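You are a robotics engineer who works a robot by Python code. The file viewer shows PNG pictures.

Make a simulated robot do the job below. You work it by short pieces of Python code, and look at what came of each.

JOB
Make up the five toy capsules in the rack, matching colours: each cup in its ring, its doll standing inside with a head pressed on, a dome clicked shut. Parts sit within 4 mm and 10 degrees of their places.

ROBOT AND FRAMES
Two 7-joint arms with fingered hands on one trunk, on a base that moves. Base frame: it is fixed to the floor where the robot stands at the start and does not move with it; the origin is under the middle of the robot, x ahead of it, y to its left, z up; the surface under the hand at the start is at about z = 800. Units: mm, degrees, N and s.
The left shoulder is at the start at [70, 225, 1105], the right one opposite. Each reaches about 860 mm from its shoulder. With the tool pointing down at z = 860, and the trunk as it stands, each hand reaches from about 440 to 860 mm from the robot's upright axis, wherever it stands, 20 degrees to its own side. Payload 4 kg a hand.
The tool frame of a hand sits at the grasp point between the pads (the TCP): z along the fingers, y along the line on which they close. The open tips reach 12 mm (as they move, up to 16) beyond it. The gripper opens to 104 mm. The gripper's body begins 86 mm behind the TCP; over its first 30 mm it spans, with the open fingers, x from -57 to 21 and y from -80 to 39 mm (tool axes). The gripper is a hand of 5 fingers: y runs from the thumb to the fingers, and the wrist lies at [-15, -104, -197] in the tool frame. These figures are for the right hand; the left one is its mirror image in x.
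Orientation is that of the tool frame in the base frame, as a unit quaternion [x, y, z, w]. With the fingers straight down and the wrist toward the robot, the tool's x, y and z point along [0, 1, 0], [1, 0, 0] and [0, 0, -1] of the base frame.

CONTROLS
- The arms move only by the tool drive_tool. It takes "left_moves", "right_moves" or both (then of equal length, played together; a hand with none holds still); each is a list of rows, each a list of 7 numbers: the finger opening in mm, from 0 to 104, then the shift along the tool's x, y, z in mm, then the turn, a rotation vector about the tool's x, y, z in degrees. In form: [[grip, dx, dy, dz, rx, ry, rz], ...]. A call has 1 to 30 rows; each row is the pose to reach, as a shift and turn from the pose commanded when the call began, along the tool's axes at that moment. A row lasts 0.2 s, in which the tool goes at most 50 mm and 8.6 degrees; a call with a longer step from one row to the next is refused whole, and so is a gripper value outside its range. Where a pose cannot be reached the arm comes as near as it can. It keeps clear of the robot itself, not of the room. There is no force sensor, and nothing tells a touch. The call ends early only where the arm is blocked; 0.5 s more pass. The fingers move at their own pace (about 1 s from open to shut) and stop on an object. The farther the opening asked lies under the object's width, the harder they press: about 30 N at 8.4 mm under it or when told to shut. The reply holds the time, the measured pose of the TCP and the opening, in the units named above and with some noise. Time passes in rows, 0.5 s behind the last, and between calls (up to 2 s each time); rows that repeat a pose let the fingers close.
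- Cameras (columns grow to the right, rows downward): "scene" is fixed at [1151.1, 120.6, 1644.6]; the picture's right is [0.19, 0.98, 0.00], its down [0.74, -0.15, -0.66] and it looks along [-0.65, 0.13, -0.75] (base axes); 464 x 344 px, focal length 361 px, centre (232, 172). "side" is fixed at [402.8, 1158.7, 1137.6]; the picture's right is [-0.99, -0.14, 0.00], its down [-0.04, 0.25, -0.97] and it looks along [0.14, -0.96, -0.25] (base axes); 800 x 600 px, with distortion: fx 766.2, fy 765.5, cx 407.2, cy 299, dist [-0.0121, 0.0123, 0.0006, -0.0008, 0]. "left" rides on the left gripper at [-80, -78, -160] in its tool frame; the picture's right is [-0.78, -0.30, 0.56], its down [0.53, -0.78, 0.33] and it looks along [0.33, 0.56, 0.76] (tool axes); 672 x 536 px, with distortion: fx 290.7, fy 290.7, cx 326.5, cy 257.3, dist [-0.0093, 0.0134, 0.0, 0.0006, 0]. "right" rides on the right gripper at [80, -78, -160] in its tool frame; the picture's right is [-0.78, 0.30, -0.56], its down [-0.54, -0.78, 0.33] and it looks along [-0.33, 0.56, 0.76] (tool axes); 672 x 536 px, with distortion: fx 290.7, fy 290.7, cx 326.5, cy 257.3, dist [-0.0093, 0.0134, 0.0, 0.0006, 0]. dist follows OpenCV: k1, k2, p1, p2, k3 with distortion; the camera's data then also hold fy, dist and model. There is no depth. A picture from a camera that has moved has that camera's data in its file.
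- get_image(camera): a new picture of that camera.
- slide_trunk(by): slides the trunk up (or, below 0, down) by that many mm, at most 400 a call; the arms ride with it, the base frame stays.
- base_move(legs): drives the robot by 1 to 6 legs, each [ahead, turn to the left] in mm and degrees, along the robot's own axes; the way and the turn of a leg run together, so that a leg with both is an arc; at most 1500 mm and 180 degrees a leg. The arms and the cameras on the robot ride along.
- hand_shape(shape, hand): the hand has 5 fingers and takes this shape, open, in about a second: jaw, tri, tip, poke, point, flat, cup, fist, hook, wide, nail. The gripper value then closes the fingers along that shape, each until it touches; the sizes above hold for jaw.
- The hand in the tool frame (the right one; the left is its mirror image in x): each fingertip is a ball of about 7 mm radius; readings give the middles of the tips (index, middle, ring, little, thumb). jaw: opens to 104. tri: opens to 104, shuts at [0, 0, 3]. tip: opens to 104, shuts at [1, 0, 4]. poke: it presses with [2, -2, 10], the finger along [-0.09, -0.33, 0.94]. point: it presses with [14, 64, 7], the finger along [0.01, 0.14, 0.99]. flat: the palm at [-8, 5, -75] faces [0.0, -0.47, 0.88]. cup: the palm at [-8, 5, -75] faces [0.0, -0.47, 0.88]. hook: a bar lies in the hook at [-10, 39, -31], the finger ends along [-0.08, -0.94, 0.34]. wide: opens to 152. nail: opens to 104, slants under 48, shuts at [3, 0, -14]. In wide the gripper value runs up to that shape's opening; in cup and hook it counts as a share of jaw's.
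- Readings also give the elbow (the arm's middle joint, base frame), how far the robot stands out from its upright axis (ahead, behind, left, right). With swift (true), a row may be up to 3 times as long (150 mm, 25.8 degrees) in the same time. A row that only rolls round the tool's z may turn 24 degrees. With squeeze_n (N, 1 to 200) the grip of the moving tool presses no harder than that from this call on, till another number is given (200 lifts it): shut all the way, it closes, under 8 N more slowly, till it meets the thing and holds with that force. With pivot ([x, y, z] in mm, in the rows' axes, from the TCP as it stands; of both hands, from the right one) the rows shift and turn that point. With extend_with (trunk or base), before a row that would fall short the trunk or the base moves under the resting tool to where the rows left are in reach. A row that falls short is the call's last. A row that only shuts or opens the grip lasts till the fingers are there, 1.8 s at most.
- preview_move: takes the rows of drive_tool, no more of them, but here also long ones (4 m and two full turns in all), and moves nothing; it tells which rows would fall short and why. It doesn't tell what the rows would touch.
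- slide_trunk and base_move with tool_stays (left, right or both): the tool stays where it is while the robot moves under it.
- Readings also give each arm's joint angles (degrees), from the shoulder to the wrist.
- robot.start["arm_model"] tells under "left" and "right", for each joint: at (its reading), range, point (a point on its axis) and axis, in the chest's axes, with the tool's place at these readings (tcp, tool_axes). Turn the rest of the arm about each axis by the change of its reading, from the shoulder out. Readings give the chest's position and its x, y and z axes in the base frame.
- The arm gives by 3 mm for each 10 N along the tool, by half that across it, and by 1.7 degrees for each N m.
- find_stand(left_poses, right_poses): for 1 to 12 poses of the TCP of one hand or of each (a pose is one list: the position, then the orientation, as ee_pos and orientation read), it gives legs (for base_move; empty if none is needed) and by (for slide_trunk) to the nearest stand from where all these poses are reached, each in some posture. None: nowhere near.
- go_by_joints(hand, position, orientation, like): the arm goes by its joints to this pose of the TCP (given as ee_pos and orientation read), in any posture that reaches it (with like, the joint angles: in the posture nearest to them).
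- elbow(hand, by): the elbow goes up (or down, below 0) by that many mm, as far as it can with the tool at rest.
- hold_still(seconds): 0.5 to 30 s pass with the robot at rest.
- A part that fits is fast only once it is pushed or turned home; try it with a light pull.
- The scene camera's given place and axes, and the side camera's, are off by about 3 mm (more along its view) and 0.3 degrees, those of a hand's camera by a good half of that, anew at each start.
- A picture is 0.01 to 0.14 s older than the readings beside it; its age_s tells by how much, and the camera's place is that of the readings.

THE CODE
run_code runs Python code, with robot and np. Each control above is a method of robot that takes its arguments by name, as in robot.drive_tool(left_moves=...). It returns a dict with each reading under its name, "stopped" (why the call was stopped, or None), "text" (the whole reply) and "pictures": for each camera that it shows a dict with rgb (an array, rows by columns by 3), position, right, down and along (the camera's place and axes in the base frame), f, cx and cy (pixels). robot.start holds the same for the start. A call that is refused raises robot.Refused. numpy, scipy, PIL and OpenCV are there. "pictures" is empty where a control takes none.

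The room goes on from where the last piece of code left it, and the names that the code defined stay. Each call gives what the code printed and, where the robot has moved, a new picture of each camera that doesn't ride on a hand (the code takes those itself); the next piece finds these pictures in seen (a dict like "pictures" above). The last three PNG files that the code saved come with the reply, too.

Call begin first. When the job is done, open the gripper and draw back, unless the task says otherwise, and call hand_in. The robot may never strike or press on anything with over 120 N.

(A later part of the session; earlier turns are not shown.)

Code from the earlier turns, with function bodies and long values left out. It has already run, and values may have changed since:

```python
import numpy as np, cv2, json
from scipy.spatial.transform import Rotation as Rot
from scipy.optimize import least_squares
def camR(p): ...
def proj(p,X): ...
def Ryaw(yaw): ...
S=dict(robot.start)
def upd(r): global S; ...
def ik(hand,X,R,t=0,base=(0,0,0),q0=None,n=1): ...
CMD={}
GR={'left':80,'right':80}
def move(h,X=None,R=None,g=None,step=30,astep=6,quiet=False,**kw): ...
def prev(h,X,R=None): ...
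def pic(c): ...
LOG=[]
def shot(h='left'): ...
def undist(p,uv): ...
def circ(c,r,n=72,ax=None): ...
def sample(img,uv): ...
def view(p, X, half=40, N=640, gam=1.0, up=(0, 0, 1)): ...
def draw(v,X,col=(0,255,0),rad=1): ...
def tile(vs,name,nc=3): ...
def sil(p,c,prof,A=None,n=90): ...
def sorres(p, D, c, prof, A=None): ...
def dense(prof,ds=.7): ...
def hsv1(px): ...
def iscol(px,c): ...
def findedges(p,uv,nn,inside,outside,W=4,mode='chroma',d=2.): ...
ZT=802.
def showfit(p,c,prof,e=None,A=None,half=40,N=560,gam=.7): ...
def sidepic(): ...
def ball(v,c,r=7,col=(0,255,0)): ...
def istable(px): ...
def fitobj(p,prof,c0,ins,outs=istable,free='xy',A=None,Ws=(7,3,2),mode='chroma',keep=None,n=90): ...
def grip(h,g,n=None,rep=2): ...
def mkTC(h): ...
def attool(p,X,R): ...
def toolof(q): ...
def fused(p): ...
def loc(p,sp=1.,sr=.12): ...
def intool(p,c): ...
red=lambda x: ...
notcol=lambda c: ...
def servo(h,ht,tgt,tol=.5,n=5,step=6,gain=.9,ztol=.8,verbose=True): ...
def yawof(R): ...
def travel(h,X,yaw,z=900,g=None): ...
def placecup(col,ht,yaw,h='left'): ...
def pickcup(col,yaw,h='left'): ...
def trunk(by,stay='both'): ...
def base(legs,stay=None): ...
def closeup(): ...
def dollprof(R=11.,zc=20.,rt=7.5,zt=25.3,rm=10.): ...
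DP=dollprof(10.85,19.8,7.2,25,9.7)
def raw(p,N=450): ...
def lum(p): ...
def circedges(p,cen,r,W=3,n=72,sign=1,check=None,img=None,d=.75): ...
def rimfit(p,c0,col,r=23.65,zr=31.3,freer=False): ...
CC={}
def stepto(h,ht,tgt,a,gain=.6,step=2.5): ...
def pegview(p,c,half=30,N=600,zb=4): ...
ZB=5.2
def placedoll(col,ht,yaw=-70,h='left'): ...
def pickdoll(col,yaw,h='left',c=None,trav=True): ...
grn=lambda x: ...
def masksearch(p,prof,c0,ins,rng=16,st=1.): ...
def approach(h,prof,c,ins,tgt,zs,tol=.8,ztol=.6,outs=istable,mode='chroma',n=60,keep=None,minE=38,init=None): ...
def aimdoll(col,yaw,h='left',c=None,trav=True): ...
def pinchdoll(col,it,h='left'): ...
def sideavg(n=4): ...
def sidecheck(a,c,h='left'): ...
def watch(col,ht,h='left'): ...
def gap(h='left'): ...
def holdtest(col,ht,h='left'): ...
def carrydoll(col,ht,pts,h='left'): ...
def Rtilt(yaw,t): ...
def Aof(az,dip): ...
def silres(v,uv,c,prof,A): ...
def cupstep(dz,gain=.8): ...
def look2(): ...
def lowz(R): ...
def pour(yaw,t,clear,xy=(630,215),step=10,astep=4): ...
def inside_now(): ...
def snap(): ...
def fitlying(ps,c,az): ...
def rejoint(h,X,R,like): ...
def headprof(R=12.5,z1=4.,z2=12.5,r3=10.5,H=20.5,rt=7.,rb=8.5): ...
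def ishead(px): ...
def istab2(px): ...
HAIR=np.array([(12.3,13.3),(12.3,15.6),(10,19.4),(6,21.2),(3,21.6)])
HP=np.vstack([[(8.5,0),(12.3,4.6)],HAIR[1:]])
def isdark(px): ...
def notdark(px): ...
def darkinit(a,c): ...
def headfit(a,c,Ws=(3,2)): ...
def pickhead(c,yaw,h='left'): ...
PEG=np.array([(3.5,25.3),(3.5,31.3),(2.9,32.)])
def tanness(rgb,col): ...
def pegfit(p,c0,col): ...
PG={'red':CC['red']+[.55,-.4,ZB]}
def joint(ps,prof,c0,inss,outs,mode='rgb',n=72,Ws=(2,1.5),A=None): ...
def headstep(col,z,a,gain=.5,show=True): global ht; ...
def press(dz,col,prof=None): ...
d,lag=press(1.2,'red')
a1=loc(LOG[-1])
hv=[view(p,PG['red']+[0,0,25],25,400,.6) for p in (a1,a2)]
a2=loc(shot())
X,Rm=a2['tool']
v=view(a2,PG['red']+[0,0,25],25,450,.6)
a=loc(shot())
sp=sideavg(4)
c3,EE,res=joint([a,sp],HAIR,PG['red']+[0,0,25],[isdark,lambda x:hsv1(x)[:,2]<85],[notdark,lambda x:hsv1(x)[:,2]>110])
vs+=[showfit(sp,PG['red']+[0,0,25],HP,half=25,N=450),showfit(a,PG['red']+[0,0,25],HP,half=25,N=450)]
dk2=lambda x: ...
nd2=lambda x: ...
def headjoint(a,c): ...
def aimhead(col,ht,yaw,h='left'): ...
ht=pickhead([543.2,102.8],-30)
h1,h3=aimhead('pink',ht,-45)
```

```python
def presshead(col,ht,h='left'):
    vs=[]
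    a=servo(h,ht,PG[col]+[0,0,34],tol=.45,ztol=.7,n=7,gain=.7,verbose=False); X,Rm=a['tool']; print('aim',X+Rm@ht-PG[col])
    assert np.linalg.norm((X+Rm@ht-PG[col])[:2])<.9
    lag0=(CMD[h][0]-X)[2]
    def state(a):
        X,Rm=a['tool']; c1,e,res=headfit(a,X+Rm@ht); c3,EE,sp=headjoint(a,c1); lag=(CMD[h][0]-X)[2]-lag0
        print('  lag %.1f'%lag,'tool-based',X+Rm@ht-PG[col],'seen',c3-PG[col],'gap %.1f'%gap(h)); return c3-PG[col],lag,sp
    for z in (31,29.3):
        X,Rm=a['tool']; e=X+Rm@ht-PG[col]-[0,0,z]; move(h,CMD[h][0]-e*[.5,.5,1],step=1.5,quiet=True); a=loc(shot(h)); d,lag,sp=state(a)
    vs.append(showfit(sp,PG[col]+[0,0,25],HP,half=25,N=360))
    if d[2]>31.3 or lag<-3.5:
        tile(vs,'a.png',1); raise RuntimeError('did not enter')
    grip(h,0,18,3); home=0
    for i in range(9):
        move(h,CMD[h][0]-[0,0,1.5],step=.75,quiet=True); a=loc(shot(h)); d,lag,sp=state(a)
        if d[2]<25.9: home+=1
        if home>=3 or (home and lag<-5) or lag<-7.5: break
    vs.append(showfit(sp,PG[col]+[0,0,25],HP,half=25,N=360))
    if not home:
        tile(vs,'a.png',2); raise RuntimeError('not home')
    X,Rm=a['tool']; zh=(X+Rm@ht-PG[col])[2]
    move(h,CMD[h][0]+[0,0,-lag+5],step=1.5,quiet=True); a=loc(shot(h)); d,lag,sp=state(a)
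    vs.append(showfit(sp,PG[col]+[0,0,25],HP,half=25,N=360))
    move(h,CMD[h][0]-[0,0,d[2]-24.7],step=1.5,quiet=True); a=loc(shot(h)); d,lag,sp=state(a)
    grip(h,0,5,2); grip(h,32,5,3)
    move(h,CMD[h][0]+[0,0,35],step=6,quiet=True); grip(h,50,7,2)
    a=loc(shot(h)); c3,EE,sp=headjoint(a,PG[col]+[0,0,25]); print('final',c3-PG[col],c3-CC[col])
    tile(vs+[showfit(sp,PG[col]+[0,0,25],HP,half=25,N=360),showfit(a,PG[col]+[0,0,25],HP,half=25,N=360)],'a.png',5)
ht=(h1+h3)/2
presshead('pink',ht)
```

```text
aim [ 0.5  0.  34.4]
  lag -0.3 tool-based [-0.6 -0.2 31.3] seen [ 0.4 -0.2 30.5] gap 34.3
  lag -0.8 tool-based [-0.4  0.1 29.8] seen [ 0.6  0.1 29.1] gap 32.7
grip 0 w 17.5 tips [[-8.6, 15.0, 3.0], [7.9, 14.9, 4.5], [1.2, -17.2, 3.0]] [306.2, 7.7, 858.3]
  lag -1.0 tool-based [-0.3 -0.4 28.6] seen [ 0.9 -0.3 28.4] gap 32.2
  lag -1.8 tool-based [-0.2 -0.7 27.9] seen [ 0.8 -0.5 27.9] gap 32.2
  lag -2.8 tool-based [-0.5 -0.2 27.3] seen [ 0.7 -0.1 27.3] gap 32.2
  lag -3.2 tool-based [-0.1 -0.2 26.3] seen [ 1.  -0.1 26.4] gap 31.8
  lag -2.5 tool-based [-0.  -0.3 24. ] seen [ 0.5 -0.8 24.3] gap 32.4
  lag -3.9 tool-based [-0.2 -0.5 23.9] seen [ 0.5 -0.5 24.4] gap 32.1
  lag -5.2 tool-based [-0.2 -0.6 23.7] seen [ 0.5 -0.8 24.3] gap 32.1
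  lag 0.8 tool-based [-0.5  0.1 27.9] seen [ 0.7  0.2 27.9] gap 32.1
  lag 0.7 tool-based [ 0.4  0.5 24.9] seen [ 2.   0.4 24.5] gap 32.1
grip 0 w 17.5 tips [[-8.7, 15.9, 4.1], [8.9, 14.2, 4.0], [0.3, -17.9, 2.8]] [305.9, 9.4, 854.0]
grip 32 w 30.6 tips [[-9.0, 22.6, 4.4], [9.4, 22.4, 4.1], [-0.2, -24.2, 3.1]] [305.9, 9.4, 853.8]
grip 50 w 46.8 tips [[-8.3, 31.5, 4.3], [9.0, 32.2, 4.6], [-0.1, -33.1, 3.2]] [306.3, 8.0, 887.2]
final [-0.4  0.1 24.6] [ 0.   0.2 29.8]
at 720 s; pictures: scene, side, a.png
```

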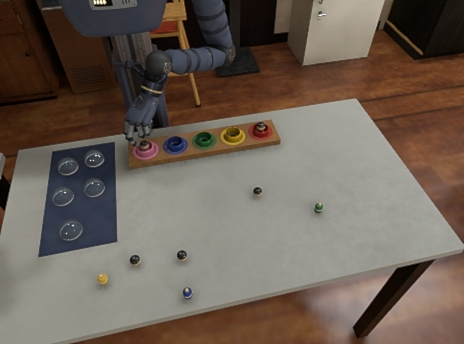

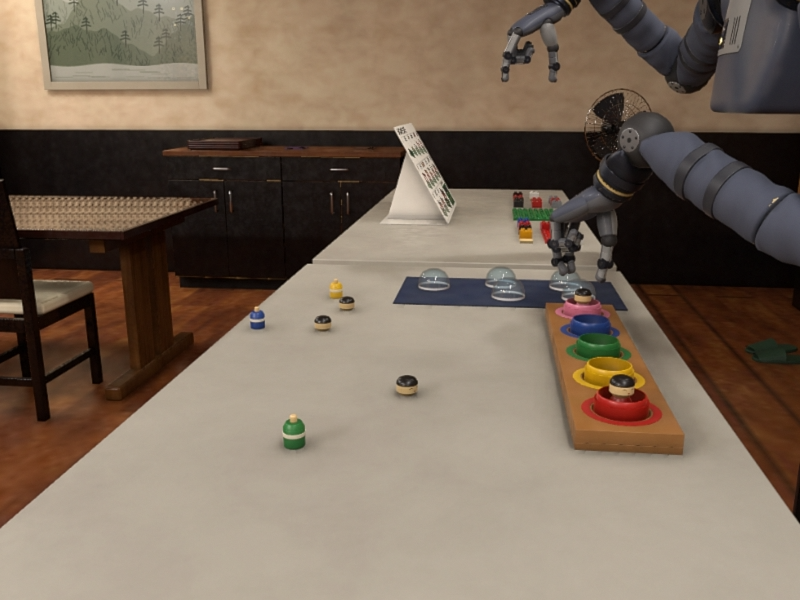

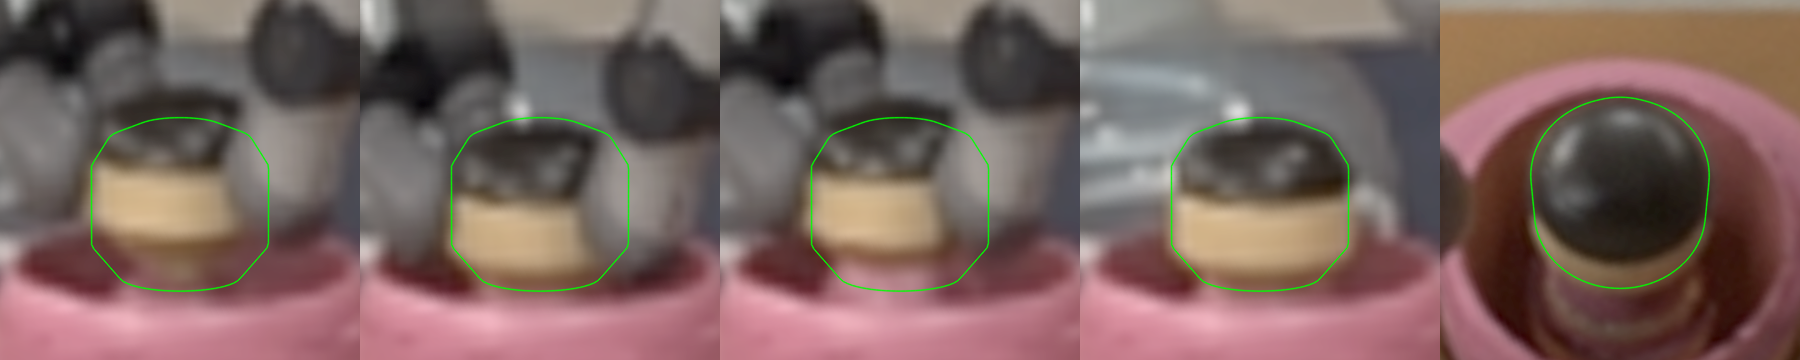

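```python
a=shot('left'); sp=sidepic(); scn=pic('scene')
from PIL import Image
Image.fromarray(a['rgb']).save('a.png'); Image.fromarray(sp['rgb']).save('b.png'); Image.fromarray(cv2.resize(scn['rgb'],None,fx=2.5,fy=2.5,interpolation=cv2.INTER_CUBIC)).save('c.png')
```

```text
at 720 s; pictures: a.png, b.png, c.png
```

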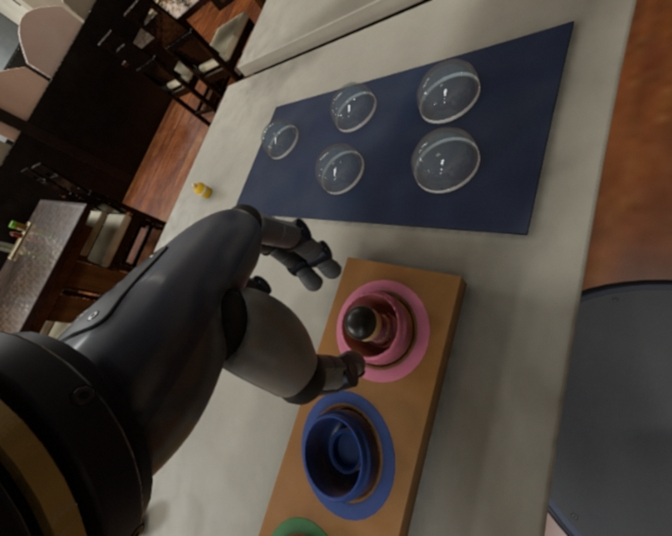

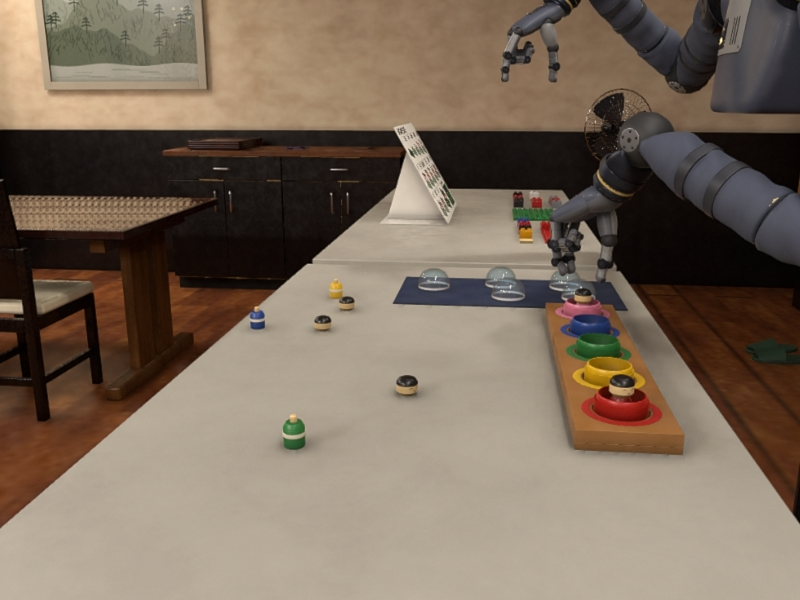

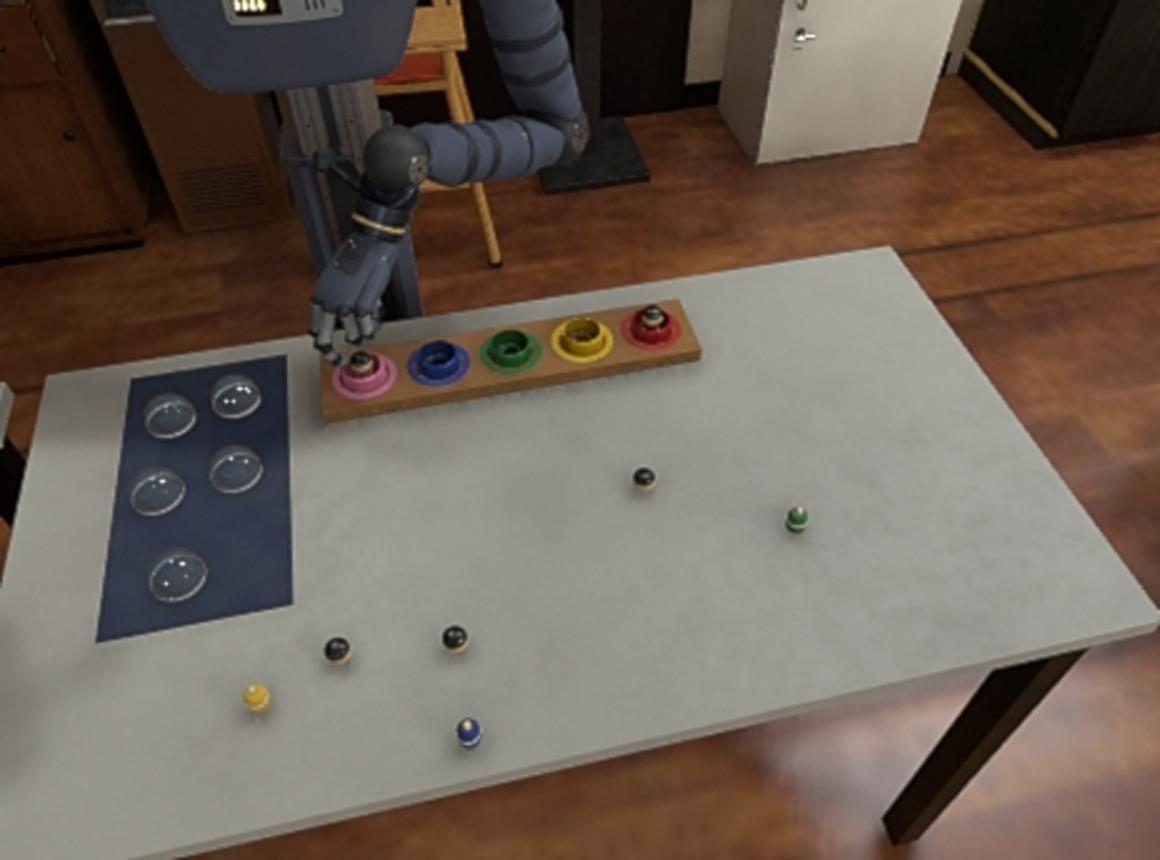

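```python
h='left'
move(h,np.r_[CMD[h][0][:2],925],step=15,quiet=True)
upd(robot.hand_shape(shape='tip',hand='left')); GR['left']=104
grip(h,44,6,3)
cg=np.array([619.9,471.8,ZT])
for yw in (-20,0,15):
    print(yw,ik('left',cg+[0,0,24],Ryaw(yw),t=195,q0=S['left_joint angles']))
prev(h,cg+[0,0,110],Ryaw(0))
```

```text
grip 44 w 44.2 tips [[-0.6, 28.5, 4.2], [8.9, -4.0, -46.5], [-0.6, -30.1, 2.7]] [306.1, 9.0, 925.8]
-20 (array([ 36.2,  37.3, -17.1,  42.4,  68.4, -51.5, -49.3]), np.float64(0.0002689255351327162), np.float64(40.376467031818116), array([ 242.6,  420. , 1096.9]))
0 (array([ 30. ,  38.9, -19.4,  54.9,  50.8, -45. , -12.2]), np.float64(0.0003340482418259402), np.float64(52.93465597878371), array([ 216.6,  427.1, 1083.8]))
15 (array([ 26.4,  32.1,  -7.9,  60. ,  27.9, -50.1,   7.2]), np.float64(0.002340503356334264), np.float64(55.082793289329175), array([ 212.5,  397.8, 1057.2]))
every row is in reach
left fingertips at the last pose, as now bent (base frame): [[649.0, 472.0, 908.0], [616.0, 481.0, 959.0], [613.0, 497.0, 967.0], [611.0, 508.0, 974.0], [590.0, 472.0, 909.0]]
at 724 s; pictures: scene, side
```

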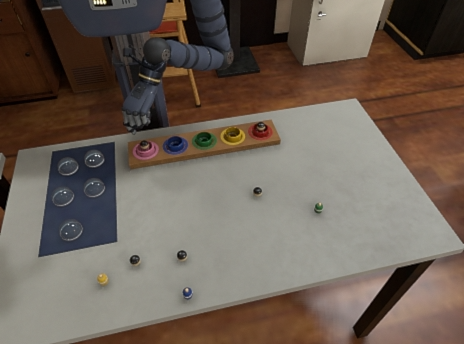

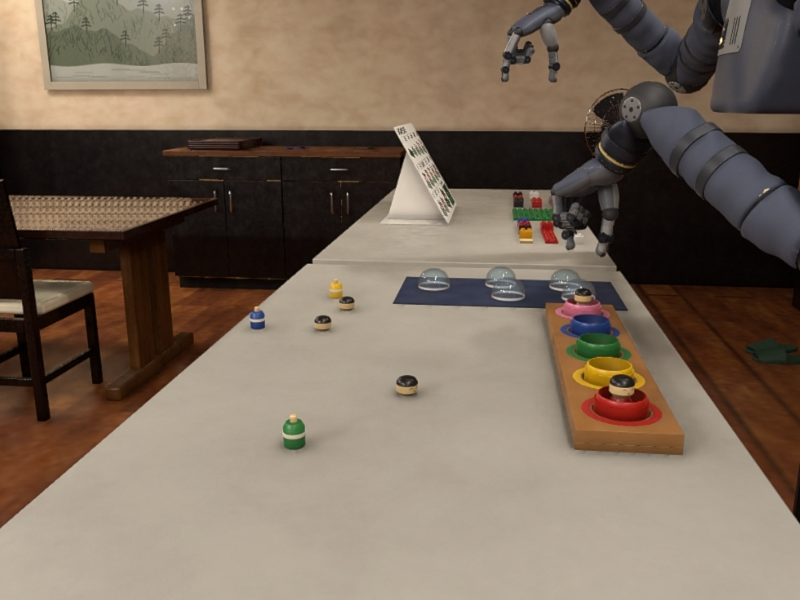

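```python
BOD=np.array([-2.2,-.6,23.0])
travel(h,cg,0,925,g=40); move(h,np.r_[cg[:2],856],step=15,quiet=True)
a,c,e,it=approach(h,DP,cg,grn,BOD,[14,5,0,0,0,0],tol=.7,minE=30)
tile([showfit(a,c,DP,e,half=30,N=700),sidecheck(a,c)],'a.png',2)
print(it,np.round(S['left_joint angles']),S['left_elbow'])
```

```text
[619.8 472.  802. ] 0.21 47 [-1.7 -0.4 51.7]
   [619.5 471.6 802. ] 0.25 46 [-1.8  0.6 38.3]
   [619.8 471.6 802. ] 0.23 45 [-1.  -0.7 28.9]
   [619.1 471.5 802. ] 0.19 45 [-2.1 -1.  22.7]
[-2.1 -1.  22.7] [ 28.  32.  -2.  55.  41. -51. -21.] [220.8, 395.4, 1059.2]
at 732 s; pictures: scene, side, a.png
```

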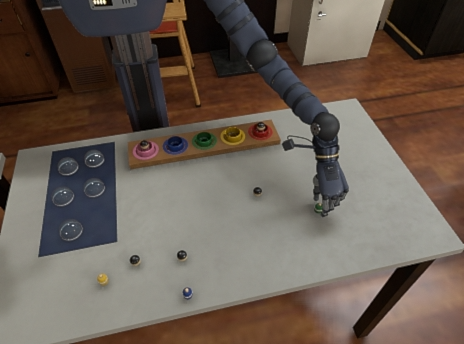

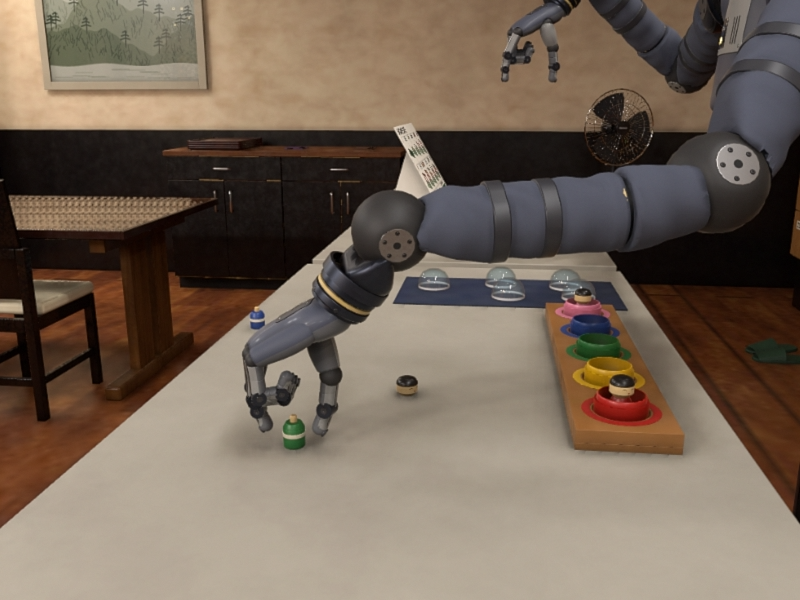

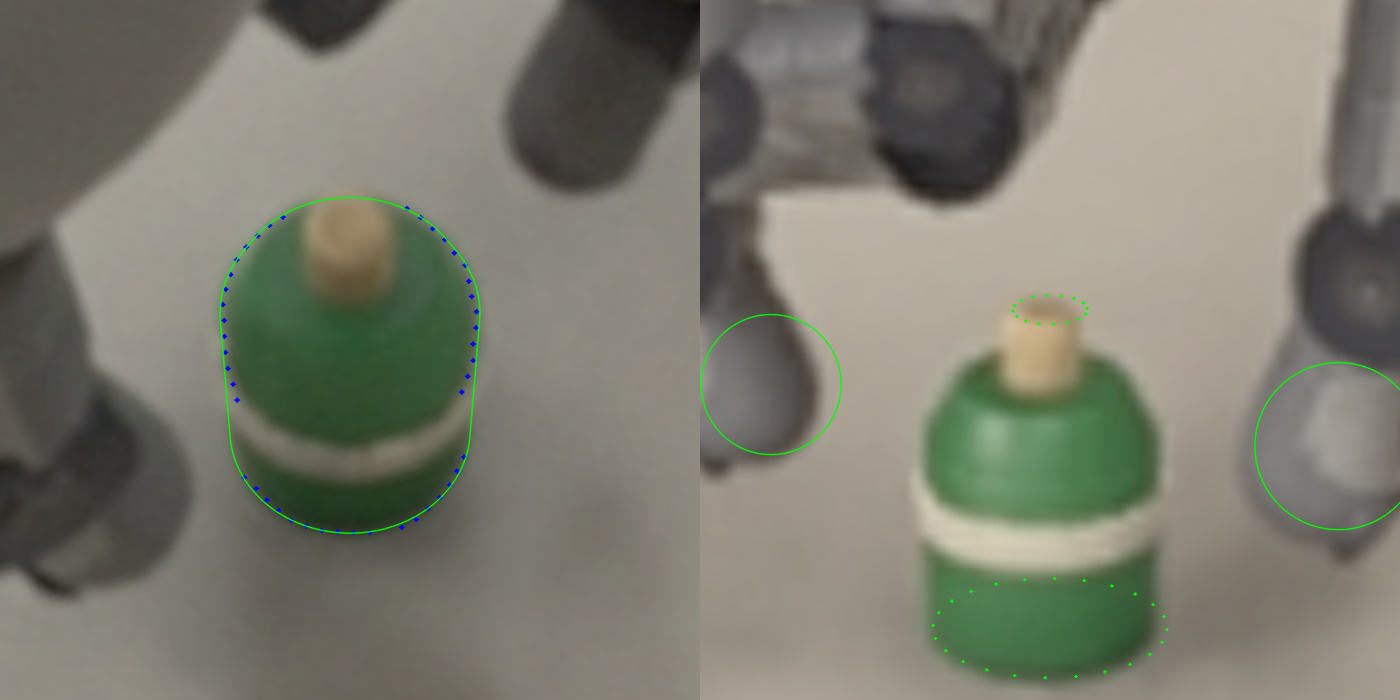

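```python
def bodytest(col,ht,h='left',k=2):
    ins=lambda x:iscol(x,col); p0=LOG[-1]
    for i in range(k):
        upd(robot.drive_tool(**{h+'_moves':[[0,10,0,0,0,0,0],[0,0,0,0,0,0,0],[0,0,-10,0,0,0,0],[0,0,0,0,0,0,0]]*2}))
        upd(robot.hold_still(seconds=6))
        a=fused(shot(h)); X,R=a['tool']; c,e,res=fitobj(a,DP,X+R@ht,ins,Ws=(3,2)); h2=intool(a,c)
        print('test',h2,h2-ht,round(res,2),len(e),round(gap(h),1),[S[h+'_fingertips'][i] for i in(0,4)]); ht=h2
    tile([raw(p0),raw(a),showfit(a,c,DP,e,half=30,N=450),showfit(sideavg(),c,DP,half=30,N=450)],'c.png',4)
    return ht
grip(h,30,6,3); grip(h,0,6,4); print(gap())
a=fused(shot(h)); c1,e,res=fitobj(a,DP,c,grn,Ws=(3,2)); it1=intool(a,c1); print(c1,it1,res,len(e))
v1=sidecheck(a,c1)
assert 28<gap()<40
move(h,CMD[h][0]+[0,0,5],step=2,quiet=True); upd(robot.hold_still(seconds=2.))
a=fused(shot(h)); X,R=a['tool']; c2,e,res=fitobj(a,DP,X+R@it1,grn,Ws=(3,2)); ht=intool(a,c2); print('held',ht,res,len(e),gap())
tile([v1,sidecheck(a,c2)],'a.png',2)
ht=bodytest('green',ht)
```

```text
grip 30 w 31.0 tips [[-0.2, 21.3, 3.8], [8.8, -4.3, -47.7], [-0.4, -21.0, 3.2]] [620.6, 473.9, 824.7]
grip 0 w 19.6 tips [[-0.7, 15.7, 3.4], [8.5, -3.8, -55.6], [0.0, -16.8, 2.9]] [620.6, 473.9, 824.8]
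32.5
[619.5 471.3 802. ] [-2.4 -0.7 22.7] 0.12027792137095555 33
held [-2.2 -0.  22.7] 0.24851141498611315 39 32.2
test [-3.6 -2.3 22.7] [-1.3 -2.3 -0. ] 0.29 32 25.0 [[-0.6, 11.6, 3.1], [1.5, -13.4, 1.9]]
test [-5.3 -3.1 22.7] [-1.8 -0.7 -0. ] 0.33 38 21.1 [[-0.3, 9.5, 2.7], [-0.6, -11.6, 1.9]]
at 754 s; pictures: scene, side, a.png, c.png
```

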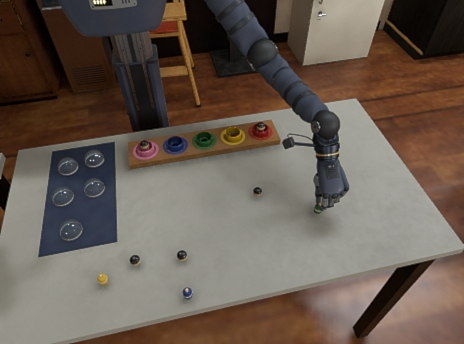

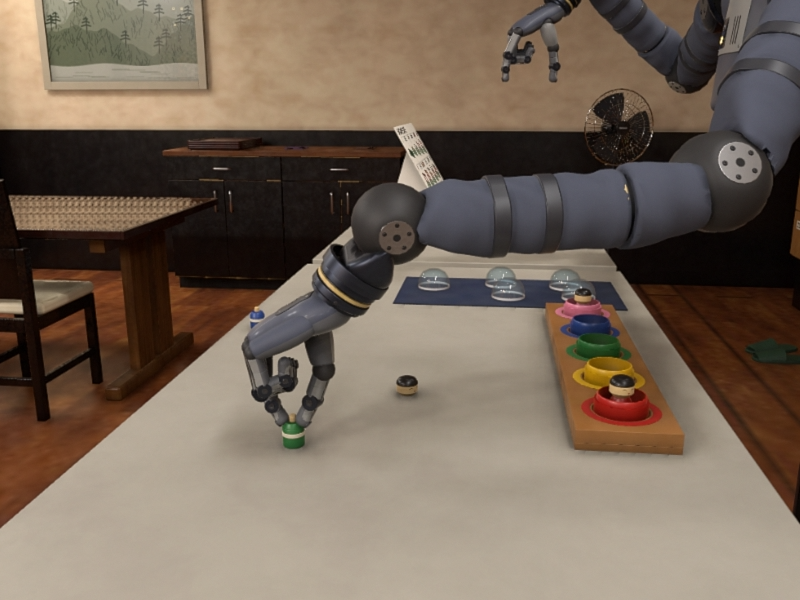

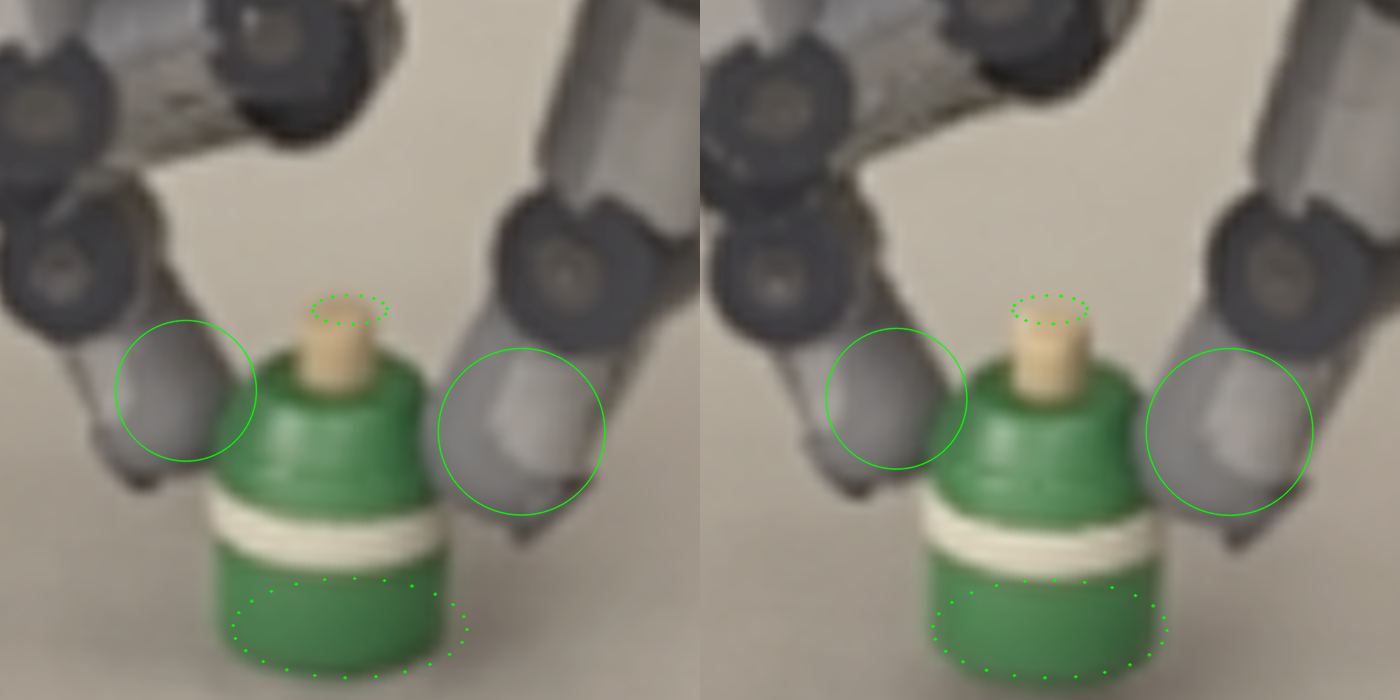

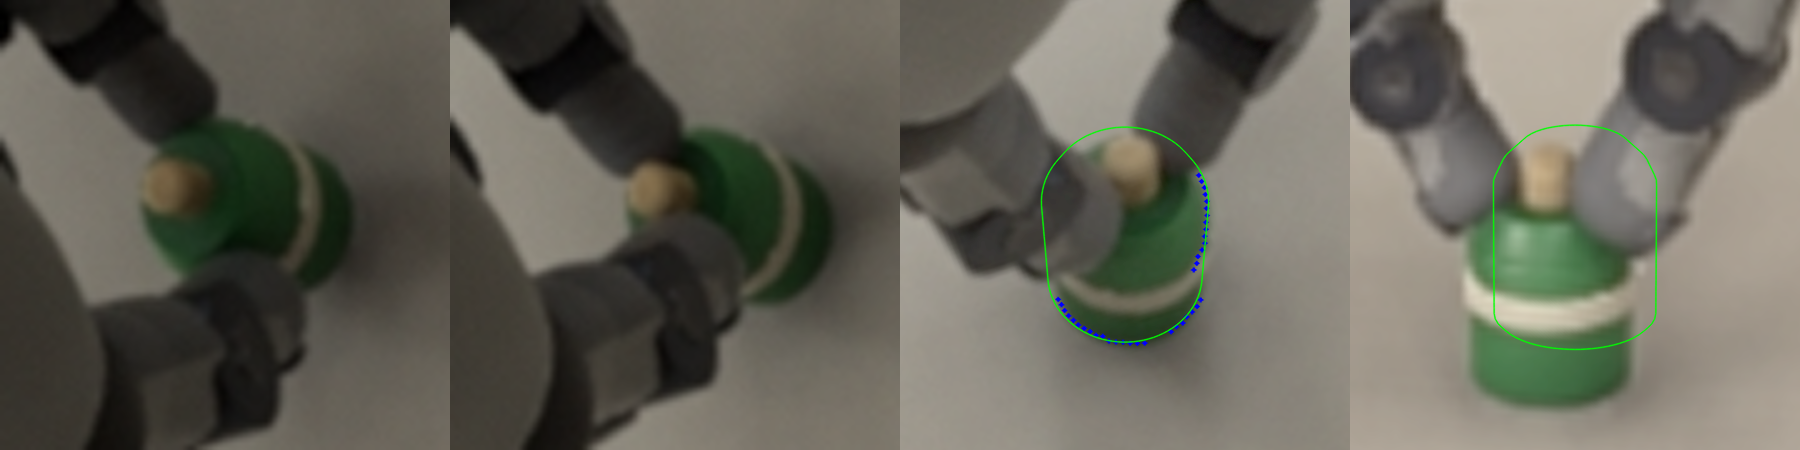

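```python
grip(h,36,6,4)
move(h,np.r_[CMD[h][0][:2],890],step=10,quiet=True)
upd(robot.hand_shape(shape='tri',hand='left')); GR['left']=104
grip(h,42,6,4)
move(h,np.r_[CMD[h][0][:2],856],step=15,quiet=True)
BOD=np.array([-2.1,.8,19.0])
a,c,e,it=approach(h,DP,cg,grn,BOD,[16,6,0,0,0,0],tol=.7,minE=26)
def sidecheck3(a,c,h='left'):
    sp=sideavg(); v=view(sp,c+[0,0,22],32,700,.7); X,R=a['tool']
    for i,r in((0,6.5),(1,6.5),(4,7.6)): ball(v,X+R@(np.array(S[h+'_fingertips'][i])+[-2.1,-.4,-2.3]),r)
    draw(v,circ(c+[0,0,32],3.4,16)); draw(v,circ(c,10.85,24)); return v
tile([showfit(a,c,DP,e,half=30,N=700),sidecheck3(a,c)],'a.png',2)
print(it,np.round(S['left_joint angles']),S['left_elbow'])
```

```text
grip 36 w 35.6 tips [[0.5, 24.4, 4.6], [9.1, -3.8, -47.7], [-1.1, -26.3, 3.4]] [622.1, 473.5, 829.4]
grip 42 w 41.0 tips [[-8.2, 28.2, 4.6], [9.1, 26.9, 4.6], [0.0, -28.9, 3.4]] [620.8, 473.0, 889.2]
   [619.9 470.5 802. ] 0.22 47 [-4.   0.4 53. ]
   [619.6 470.5 802. ] 0.22 47 [-3.2 -0.6 36.1]
   [620.5 470.7 802. ] 0.18 48 [-1.6  1.5 25.1]
   [620.4 470.7 802. ] 0.17 37 [-1.2  1.4 19.5]
   [620.1 470.  802. ] 0.19 39 [-2.4  0.8 18.6]
[-2.4  0.8 18.6] [ 28.  32.  -2.  54.  41. -50. -21.] [220.9, 395.3, 1062.7]
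at 764 s; pictures: scene, side, a.png
```

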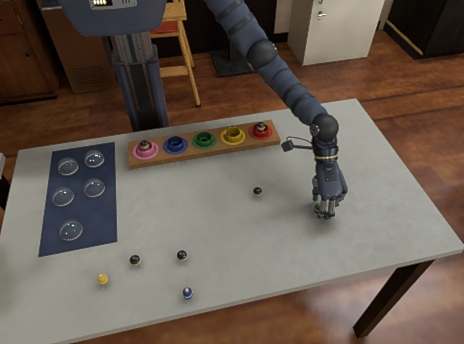

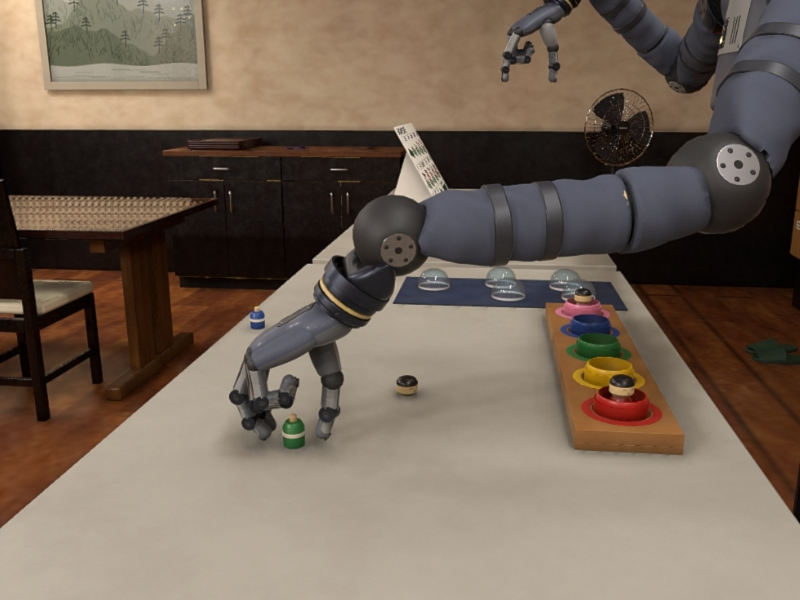

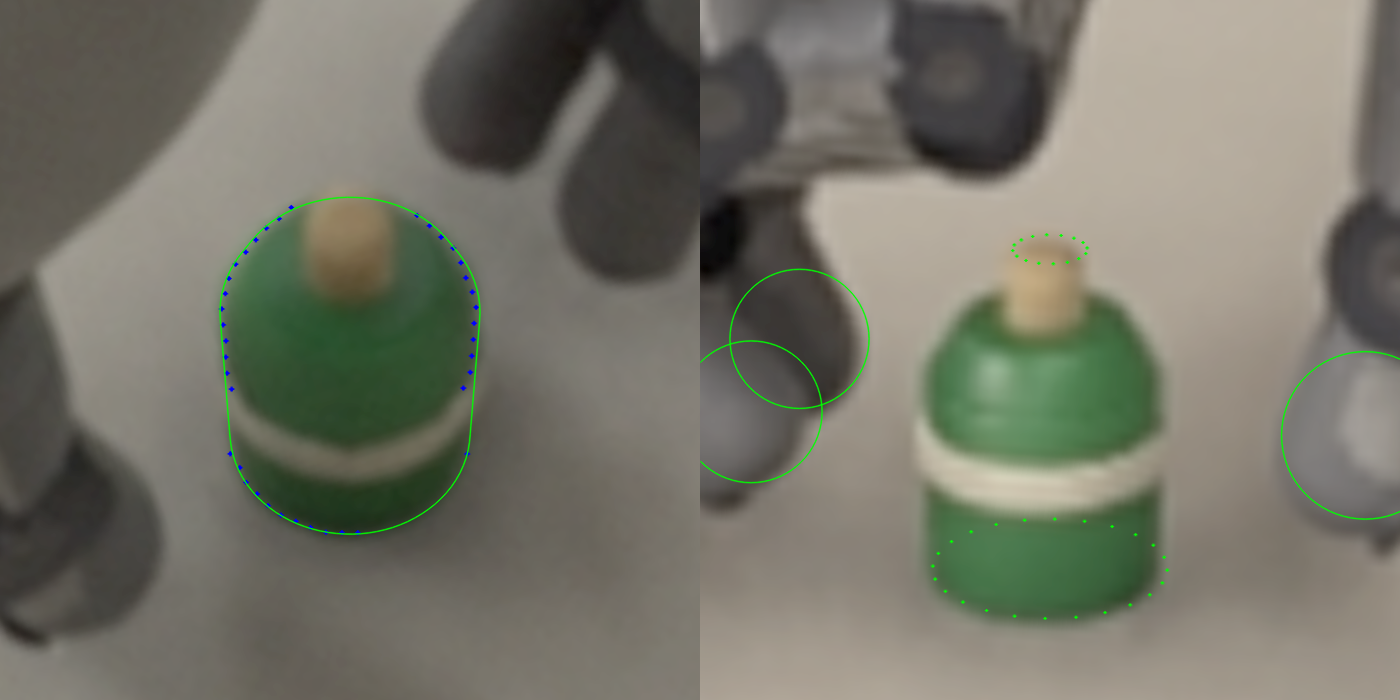

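```python
grip(h,28,5,3); grip(h,0,5,4); print(gap())
a=fused(shot(h)); c1,e,res=fitobj(a,DP,c,grn,Ws=(3,2)); it1=intool(a,c1); print(c1,it1,res,len(e))
v1=sidecheck3(a,c1)
assert 28<gap()<40
move(h,CMD[h][0]+[0,0,5],step=2,quiet=True); upd(robot.hold_still(seconds=2.))
a=fused(shot(h)); X,R=a['tool']; c2,e,res=fitobj(a,DP,X+R@it1,grn,Ws=(3,2)); ht=intool(a,c2); print('held',ht,res,len(e),gap())
tile([v1,sidecheck3(a,c2)],'a.png',2)
ht=bodytest('green',ht,k=3)
```

```text
grip 28 w 27.1 tips [[-8.0, 21.2, 4.5], [8.3, 21.5, 3.9], [0.0, -21.5, 3.1]] [619.7, 472.6, 820.4]
grip 0 w 16.7 tips [[-9.2, 16.9, 3.8], [8.1, 13.9, 4.7], [0.2, -14.9, 2.1]] [620.0, 472.5, 820.5]
31.799999999999997
[622.  469.6 802. ] [-2.9  2.4 18.9] 0.14067321171975555 30
held [-2.8  2.5 18.9] 0.13359074912587476 37 31.799999999999997
test [-2.9  2.5 18.9] [-0.1 -0.  -0. ] 0.15 32 31.8 [[-9.2, 16.9, 3.8], [0.2, -14.9, 2.1]]
test [-2.9  2.4 18.9] [-0.  -0.1  0. ] 0.17 34 31.8 [[-9.2, 16.9, 3.8], [0.2, -14.9, 2.1]]
test [-2.9  1.8 18.9] [ 0.  -0.6  0. ] 0.12 40 30.5 [[-7.9, 16.0, 3.6], [0.6, -14.5, 3.5]]
at 794 s; pictures: scene, side, a.png, c.png
```

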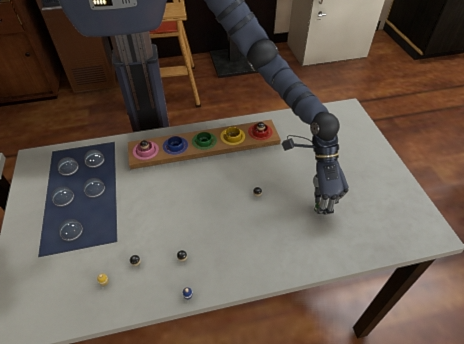

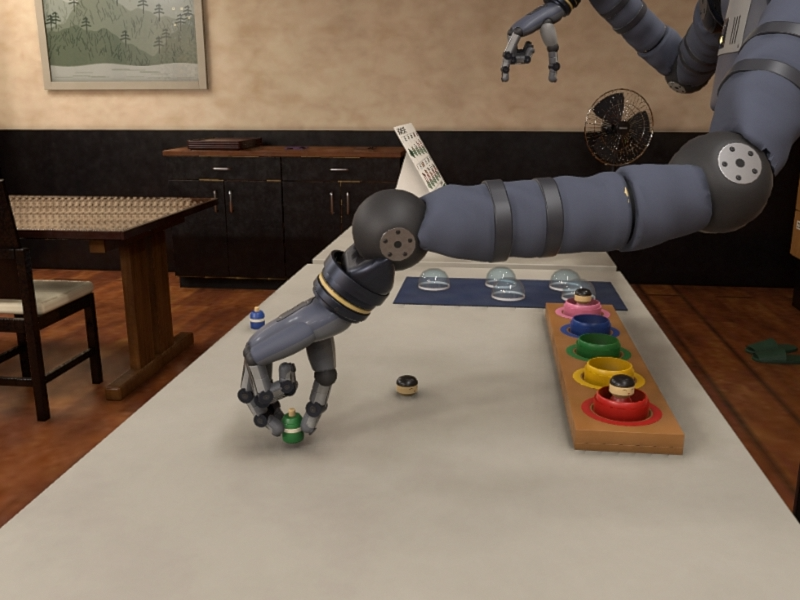

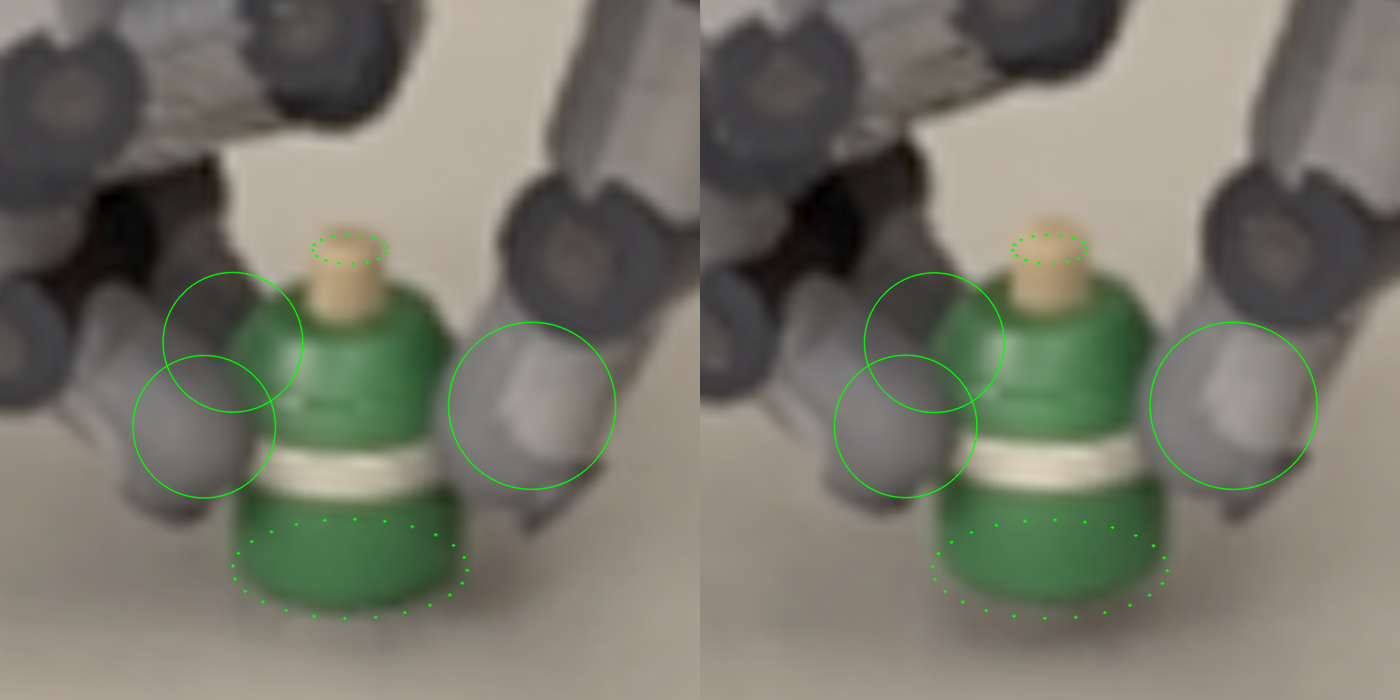

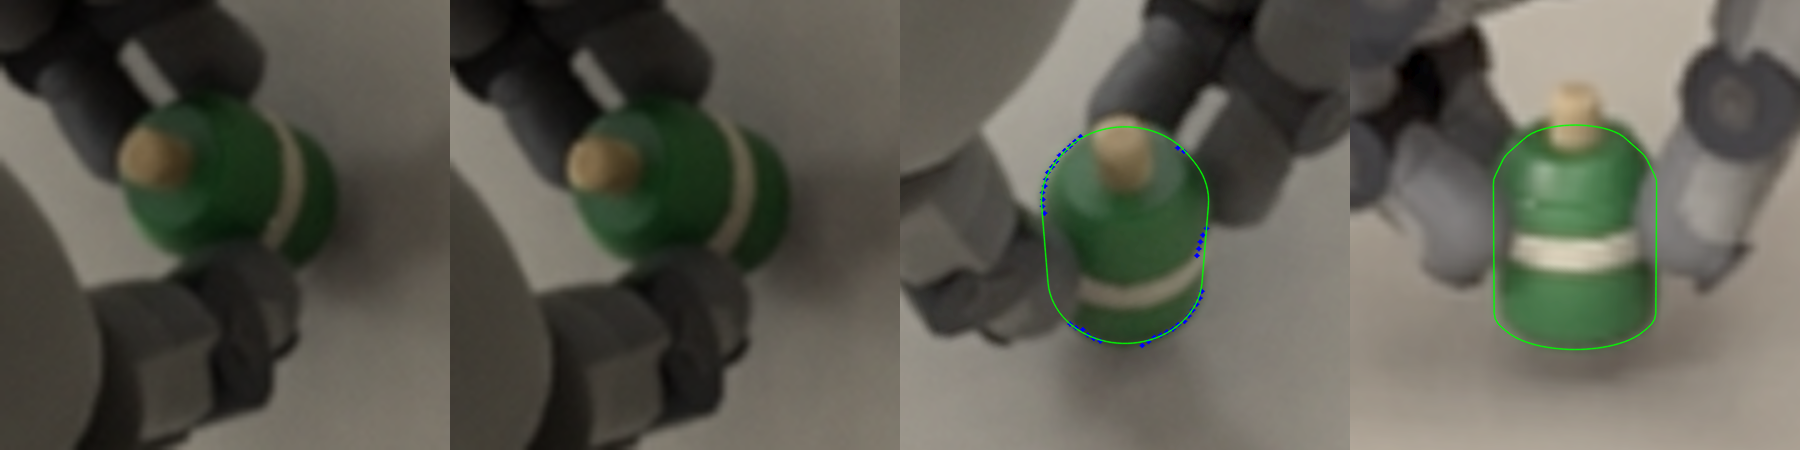

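```python
def Atilt(t): return Rot.from_rotvec([-t[1],t[0],0],degrees=True).as_matrix()   # t: lean of the top toward +x,+y (deg)
def cylz(p,D,c,A,r):
    o=(p['position']-c)@A; v=(D@camR(p))@A; v=v/np.linalg.norm(v,axis=1)[:,None]
    aa=(v[:,:2]**2).sum(1); b=v[:,:2]@o[:2]; cq=o[:2]@o[:2]-r*r; t=(-b-np.sqrt(np.clip(b*b-aa*cq,0,None)))/aa
    return (o[2]+t*v[:,2]),np.sqrt(aa)
def bandedges(p,c,A,z,sign,col,W=2.5,r=11.1,n=40):
    img=p['rgb'].min(2,keepdims=True).astype(float); rgb=p['rgb'].astype(float); th=np.linspace(0,2*np.pi,n,endpoint=False); N=np.c_[np.cos(th),np.sin(th),0*th]@A.T
    Pn=c+A[:,2]*z+r*N; d=p['position']-Pn; d-=np.outer(d@A[:,2],A[:,2]); d/=np.linalg.norm(d,axis=1)[:,None]; Pn=Pn[(d*N).sum(1)>.45]
    uv=proj(p,Pn); nn=proj(p,Pn+A[:,2])-uv; nn/=np.linalg.norm(nn,axis=1)[:,None]; s=np.arange(-W,W+.01,.125); E=[]
    for u,v in zip(uv,nn):
        g=sign*(sample(img,u+(s+.5)[:,None]*v)-sample(img,u+(s-.5)[:,None]*v))[:,0]; k=np.argmax(g)
        if g[k]<4 or k in(0,len(g)-1): continue
        w=np.clip(g-.6*g[k],0,None); e=u+v*(w@s/w.sum())
        if not iscol(sample(rgb,e-sign*np.array([2.,3.])[:,None]*v),col).all(): continue
        E.append(e)
    return np.array(E).reshape(-1,2)
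def pegedges(p,c,A,col,W):
    img=tanness(p['rgb'],col); uv,nn,zz=sil(p,c,PEG,A,30); s_=np.arange(-W,W+.01,.125); E=[]
    for u,v in zip(uv,nn):
        g=(sample(img,u+(s_-.6)[:,None]*v)-sample(img,u+(s_+.6)[:,None]*v))[:,0]; k=np.argmax(g)
        if g[k]<3 or k in(0,len(g)-1): continue
        w=np.clip(g-.6*g[k],0,None); E.append(u+v*(w@s_/w.sum()))
    return np.array(E).reshape(-1,2)
# band heights from upright pictures
idx=[i for i in range(len(LOG)-14,len(LOG))]
for i in idx:
    p=fused(LOG[i])
    try:
        c_,e_,res=fitobj(p,DP,masksearch(p,DP,cg,grn),grn,Ws=(3,2))
        out=[]
        for z,sg in((10,1),(13.5,-1)):
            E=bandedges(p,c_,np.eye(3),z,sg,'green',W=3); zz=cylz(p,undist(p,E),c_,np.eye(3),11.1)[0]; out.append((np.median(zz).round(1),zz.std().round(2),len(E)))
        print(i,c_,intool(p,c_),out,pegfit(p,c_,'green')[0]-c_)
    except Exception as ex: print(i,ex)
```

```text
320 [619.6 471.2 802. ] [-2.4 -0.6 22.7] [(np.float64(11.3), np.float64(0.23), 10), (np.float64(16.3), np.float64(0.46), 8)] [0.3 0.3 0. ]
321 [623.8 473.9 802. ] [ 0.5  2.6 28.8] [(np.float64(9.7), np.float64(0.58), 11), (np.float64(14.7), np.float64(0.47), 9)] [-0.1  0.4  0. ]
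322 [620.2 471.4 802. ] [-2.  -0.3 28.4] [(np.float64(10.1), np.float64(0.39), 12), (np.float64(15.4), np.float64(0.51), 10)] [ 0.  -0.3  0. ]
323 [620.9 470.3 802. ] [-3.1 -0.3 30. ] [(np.float64(10.0), np.float64(0.36), 13), (np.float64(15.1), np.float64(0.19), 9)] [ 0.3 -0.2  0. ]
324 [619.9 470.5 802. ] [-3.9  0.4 53. ] [(np.float64(9.9), np.float64(0.29), 11), (np.float64(15.6), np.float64(0.44), 13)] [-0.   0.1  0. ]
325 [619.6 470.5 802. ] [-3.3 -0.6 36.1] [(np.float64(10.5), np.float64(0.17), 11), (np.float64(15.6), np.float64(0.37), 13)] [-0.1  0.2  0. ]
326 [620.5 470.7 802. ] [-1.6  1.5 25.1] [(np.float64(10.4), np.float64(0.21), 13), (np.float64(15.7), np.float64(0.35), 13)] [0.1 0.2 0. ]
327 [620.4 470.7 802. ] [-1.2  1.5 19.5] [(np.float64(10.4), np.float64(0.29), 13), (np.float64(15.8), np.float64(0.25), 13)] [0.3 0.4 0. ]
328 [620.1 470.  802. ] [-2.4  0.8 18.6] [(np.float64(10.5), np.float64(0.18), 13), (np.float64(15.8), np.float64(0.35), 13)] [0.2 0.4 0. ]
329 [622.1 469.5 802. ] [-2.9  2.5 18.9] [(np.float64(10.3), np.float64(1.0), 11), (np.float64(15.5), np.float64(0.28), 10)] [0.5 0.4 0. ]
330 [623.9 471.  802. ] [-1.4  4.  22.2] [(np.float64(9.9), np.float64(0.27), 10), (np.float64(15.3), np.float64(0.45), 10)] [0.6 0.5 0. ]
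331 [624.2 472.2 802. ] [-1.5  3.9 22. ] [(np.float64(9.9), np.float64(0.22), 10), (np.float64(15.2), np.float64(0.36), 9)] [0.6 0.5 0. ]
332 [623.9 471.7 802. ] [-1.5  3.8 22.1] [(np.float64(10.1), np.float64(1.09), 11), (np.float64(15.6), np.float64(0.38), 10)] [0.7 0.7 0. ]
333 [623.5 473.  802. ] [-0.8  3.8 24.1] [(np.float64(10.7), np.float64(0.79), 11), (np.float64(16.2), np.float64(0.39), 10)] [1.1 1.4 0. ]
at 794 s; pictures: none, as the robot has not moved
```

```python
def dollpose(a,c0,col,t0=(0,0),sp=None,show=None):
    ins=lambda x:iscol(x,col); outs=lambda x:~iscol(x,col)&(hsv1(x)[:,1]<80)&(hsv1(x)[:,2]>70)
    dp=dense(DP); pp=dense(PEG); x=np.r_[c0[:2],t0,0,0,0.]; z=c0[2]
    def pose(x):
        A=Atilt(x[2:4]); return np.r_[x[:2],z+16]-16*A[:,2],A
    ps=[a]+([sp] if sp is not None else [])
    for W in(3,2,1.5):
        c,A=pose(x); EE=[]
        for k,p in enumerate(ps):
            ck=c+(x[5]*p['right']+x[6]*p['down'] if k else 0)
            uv,nn,zz=sil(p,ck,DP,A,72)
            EE.append([findedges(p,uv,nn,ins,outs,W,'chroma')[0],pegedges(p,ck,A,col,W),bandedges(p,ck,A,10.4,1,col,W),bandedges(p,ck,A,15.7 if k==0 else 15.2,-1,col,W)])
        DD=[[undist(p,e) if len(e) else None for e in E] for p,E in zip(ps,EE)]
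        def f(x):
            c,A=pose(x); r=[x[4:5]*.5,x[5:7]*.02]
            for k,(p,D) in enumerate(zip(ps,DD)):
                ck=c+(x[5]*p['right']+x[6]*p['down'] if k else 0)
                if D[0] is not None: r.append(sorres(p,D[0],ck,dp,A))
                if D[1] is not None: r.append(sorres(p,D[1],ck,pp,A)-x[4])
                for D_,zb in((D[2],10.4),(D[3],15.7 if k==0 else 15.2)):
                    if D_ is not None: zz,s_=cylz(p,D_,ck,A,11.1); r.append((zz-zb)*s_)
            return np.concatenate(r)
        s=least_squares(lambda y:f(y-[0,0,50,50,50,50,50]),x+[0,0,50,50,50,50,50],loss='cauchy',f_scale=.25,diff_step=1e-5); x=s.x-[0,0,50,50,50,50,50]
    c,A=pose(x); vs=[]
    for k,p in enumerate(ps):
        ck=c+(x[5]*p['right']+x[6]*p['down'] if k else 0)
        v=showfit(p,ck,DP,np.vstack(EE[k]),A,half=26,N=450); q,_,_=sil(v,ck,PEG,A,60); cv2.polylines(v['rgb'],[np.round(q*16).astype(np.int32)],True,(0,255,255),1,cv2.LINE_AA,4); vs.append(v)
    print('  doll',c,'lean',x[2:4].round(1),'side shift',x[5:7].round(1),'res',np.median(abs(s.fun)).round(2),[[len(e) for e in E] for E in EE])
    return c,A,x[2:4],vs
V=[]
for i in (327,328): V+=dollpose(fused(LOG[i]),np.array([620.3,470.4,802]),'green')[3]
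a=fused(shot(h)); X,R=a['tool']; c=X+R@ht
V+=dollpose(a,c,'green')[3]
c,A,t,vs=dollpose(a,c,'green',sp=sideavg(5)); V+=vs
tile(V,'a.png',3)
```

```text
doll [620.3 470.1 802. ] lean [0.5 1.7] side shift [ 0. -0.] res 0.13 [[36, 30, 12, 13]]
  doll [620.  469.7 802. ] lean [0.  1.1] side shift [-0.  0.] res 0.15 [[33, 29, 13, 13]]
  doll [621.  470.2 807.2] lean [1.9 2.8] side shift [0. 0.] res 0.12 [[22, 27, 10, 10]]
  doll [621.  470.7 807.1] lean [1.8 1.2] side shift [-0. -1.] res 0.17 [[23, 26, 10, 10], [37, 22, 13, 10]]
at 794 s; pictures: a.png
```

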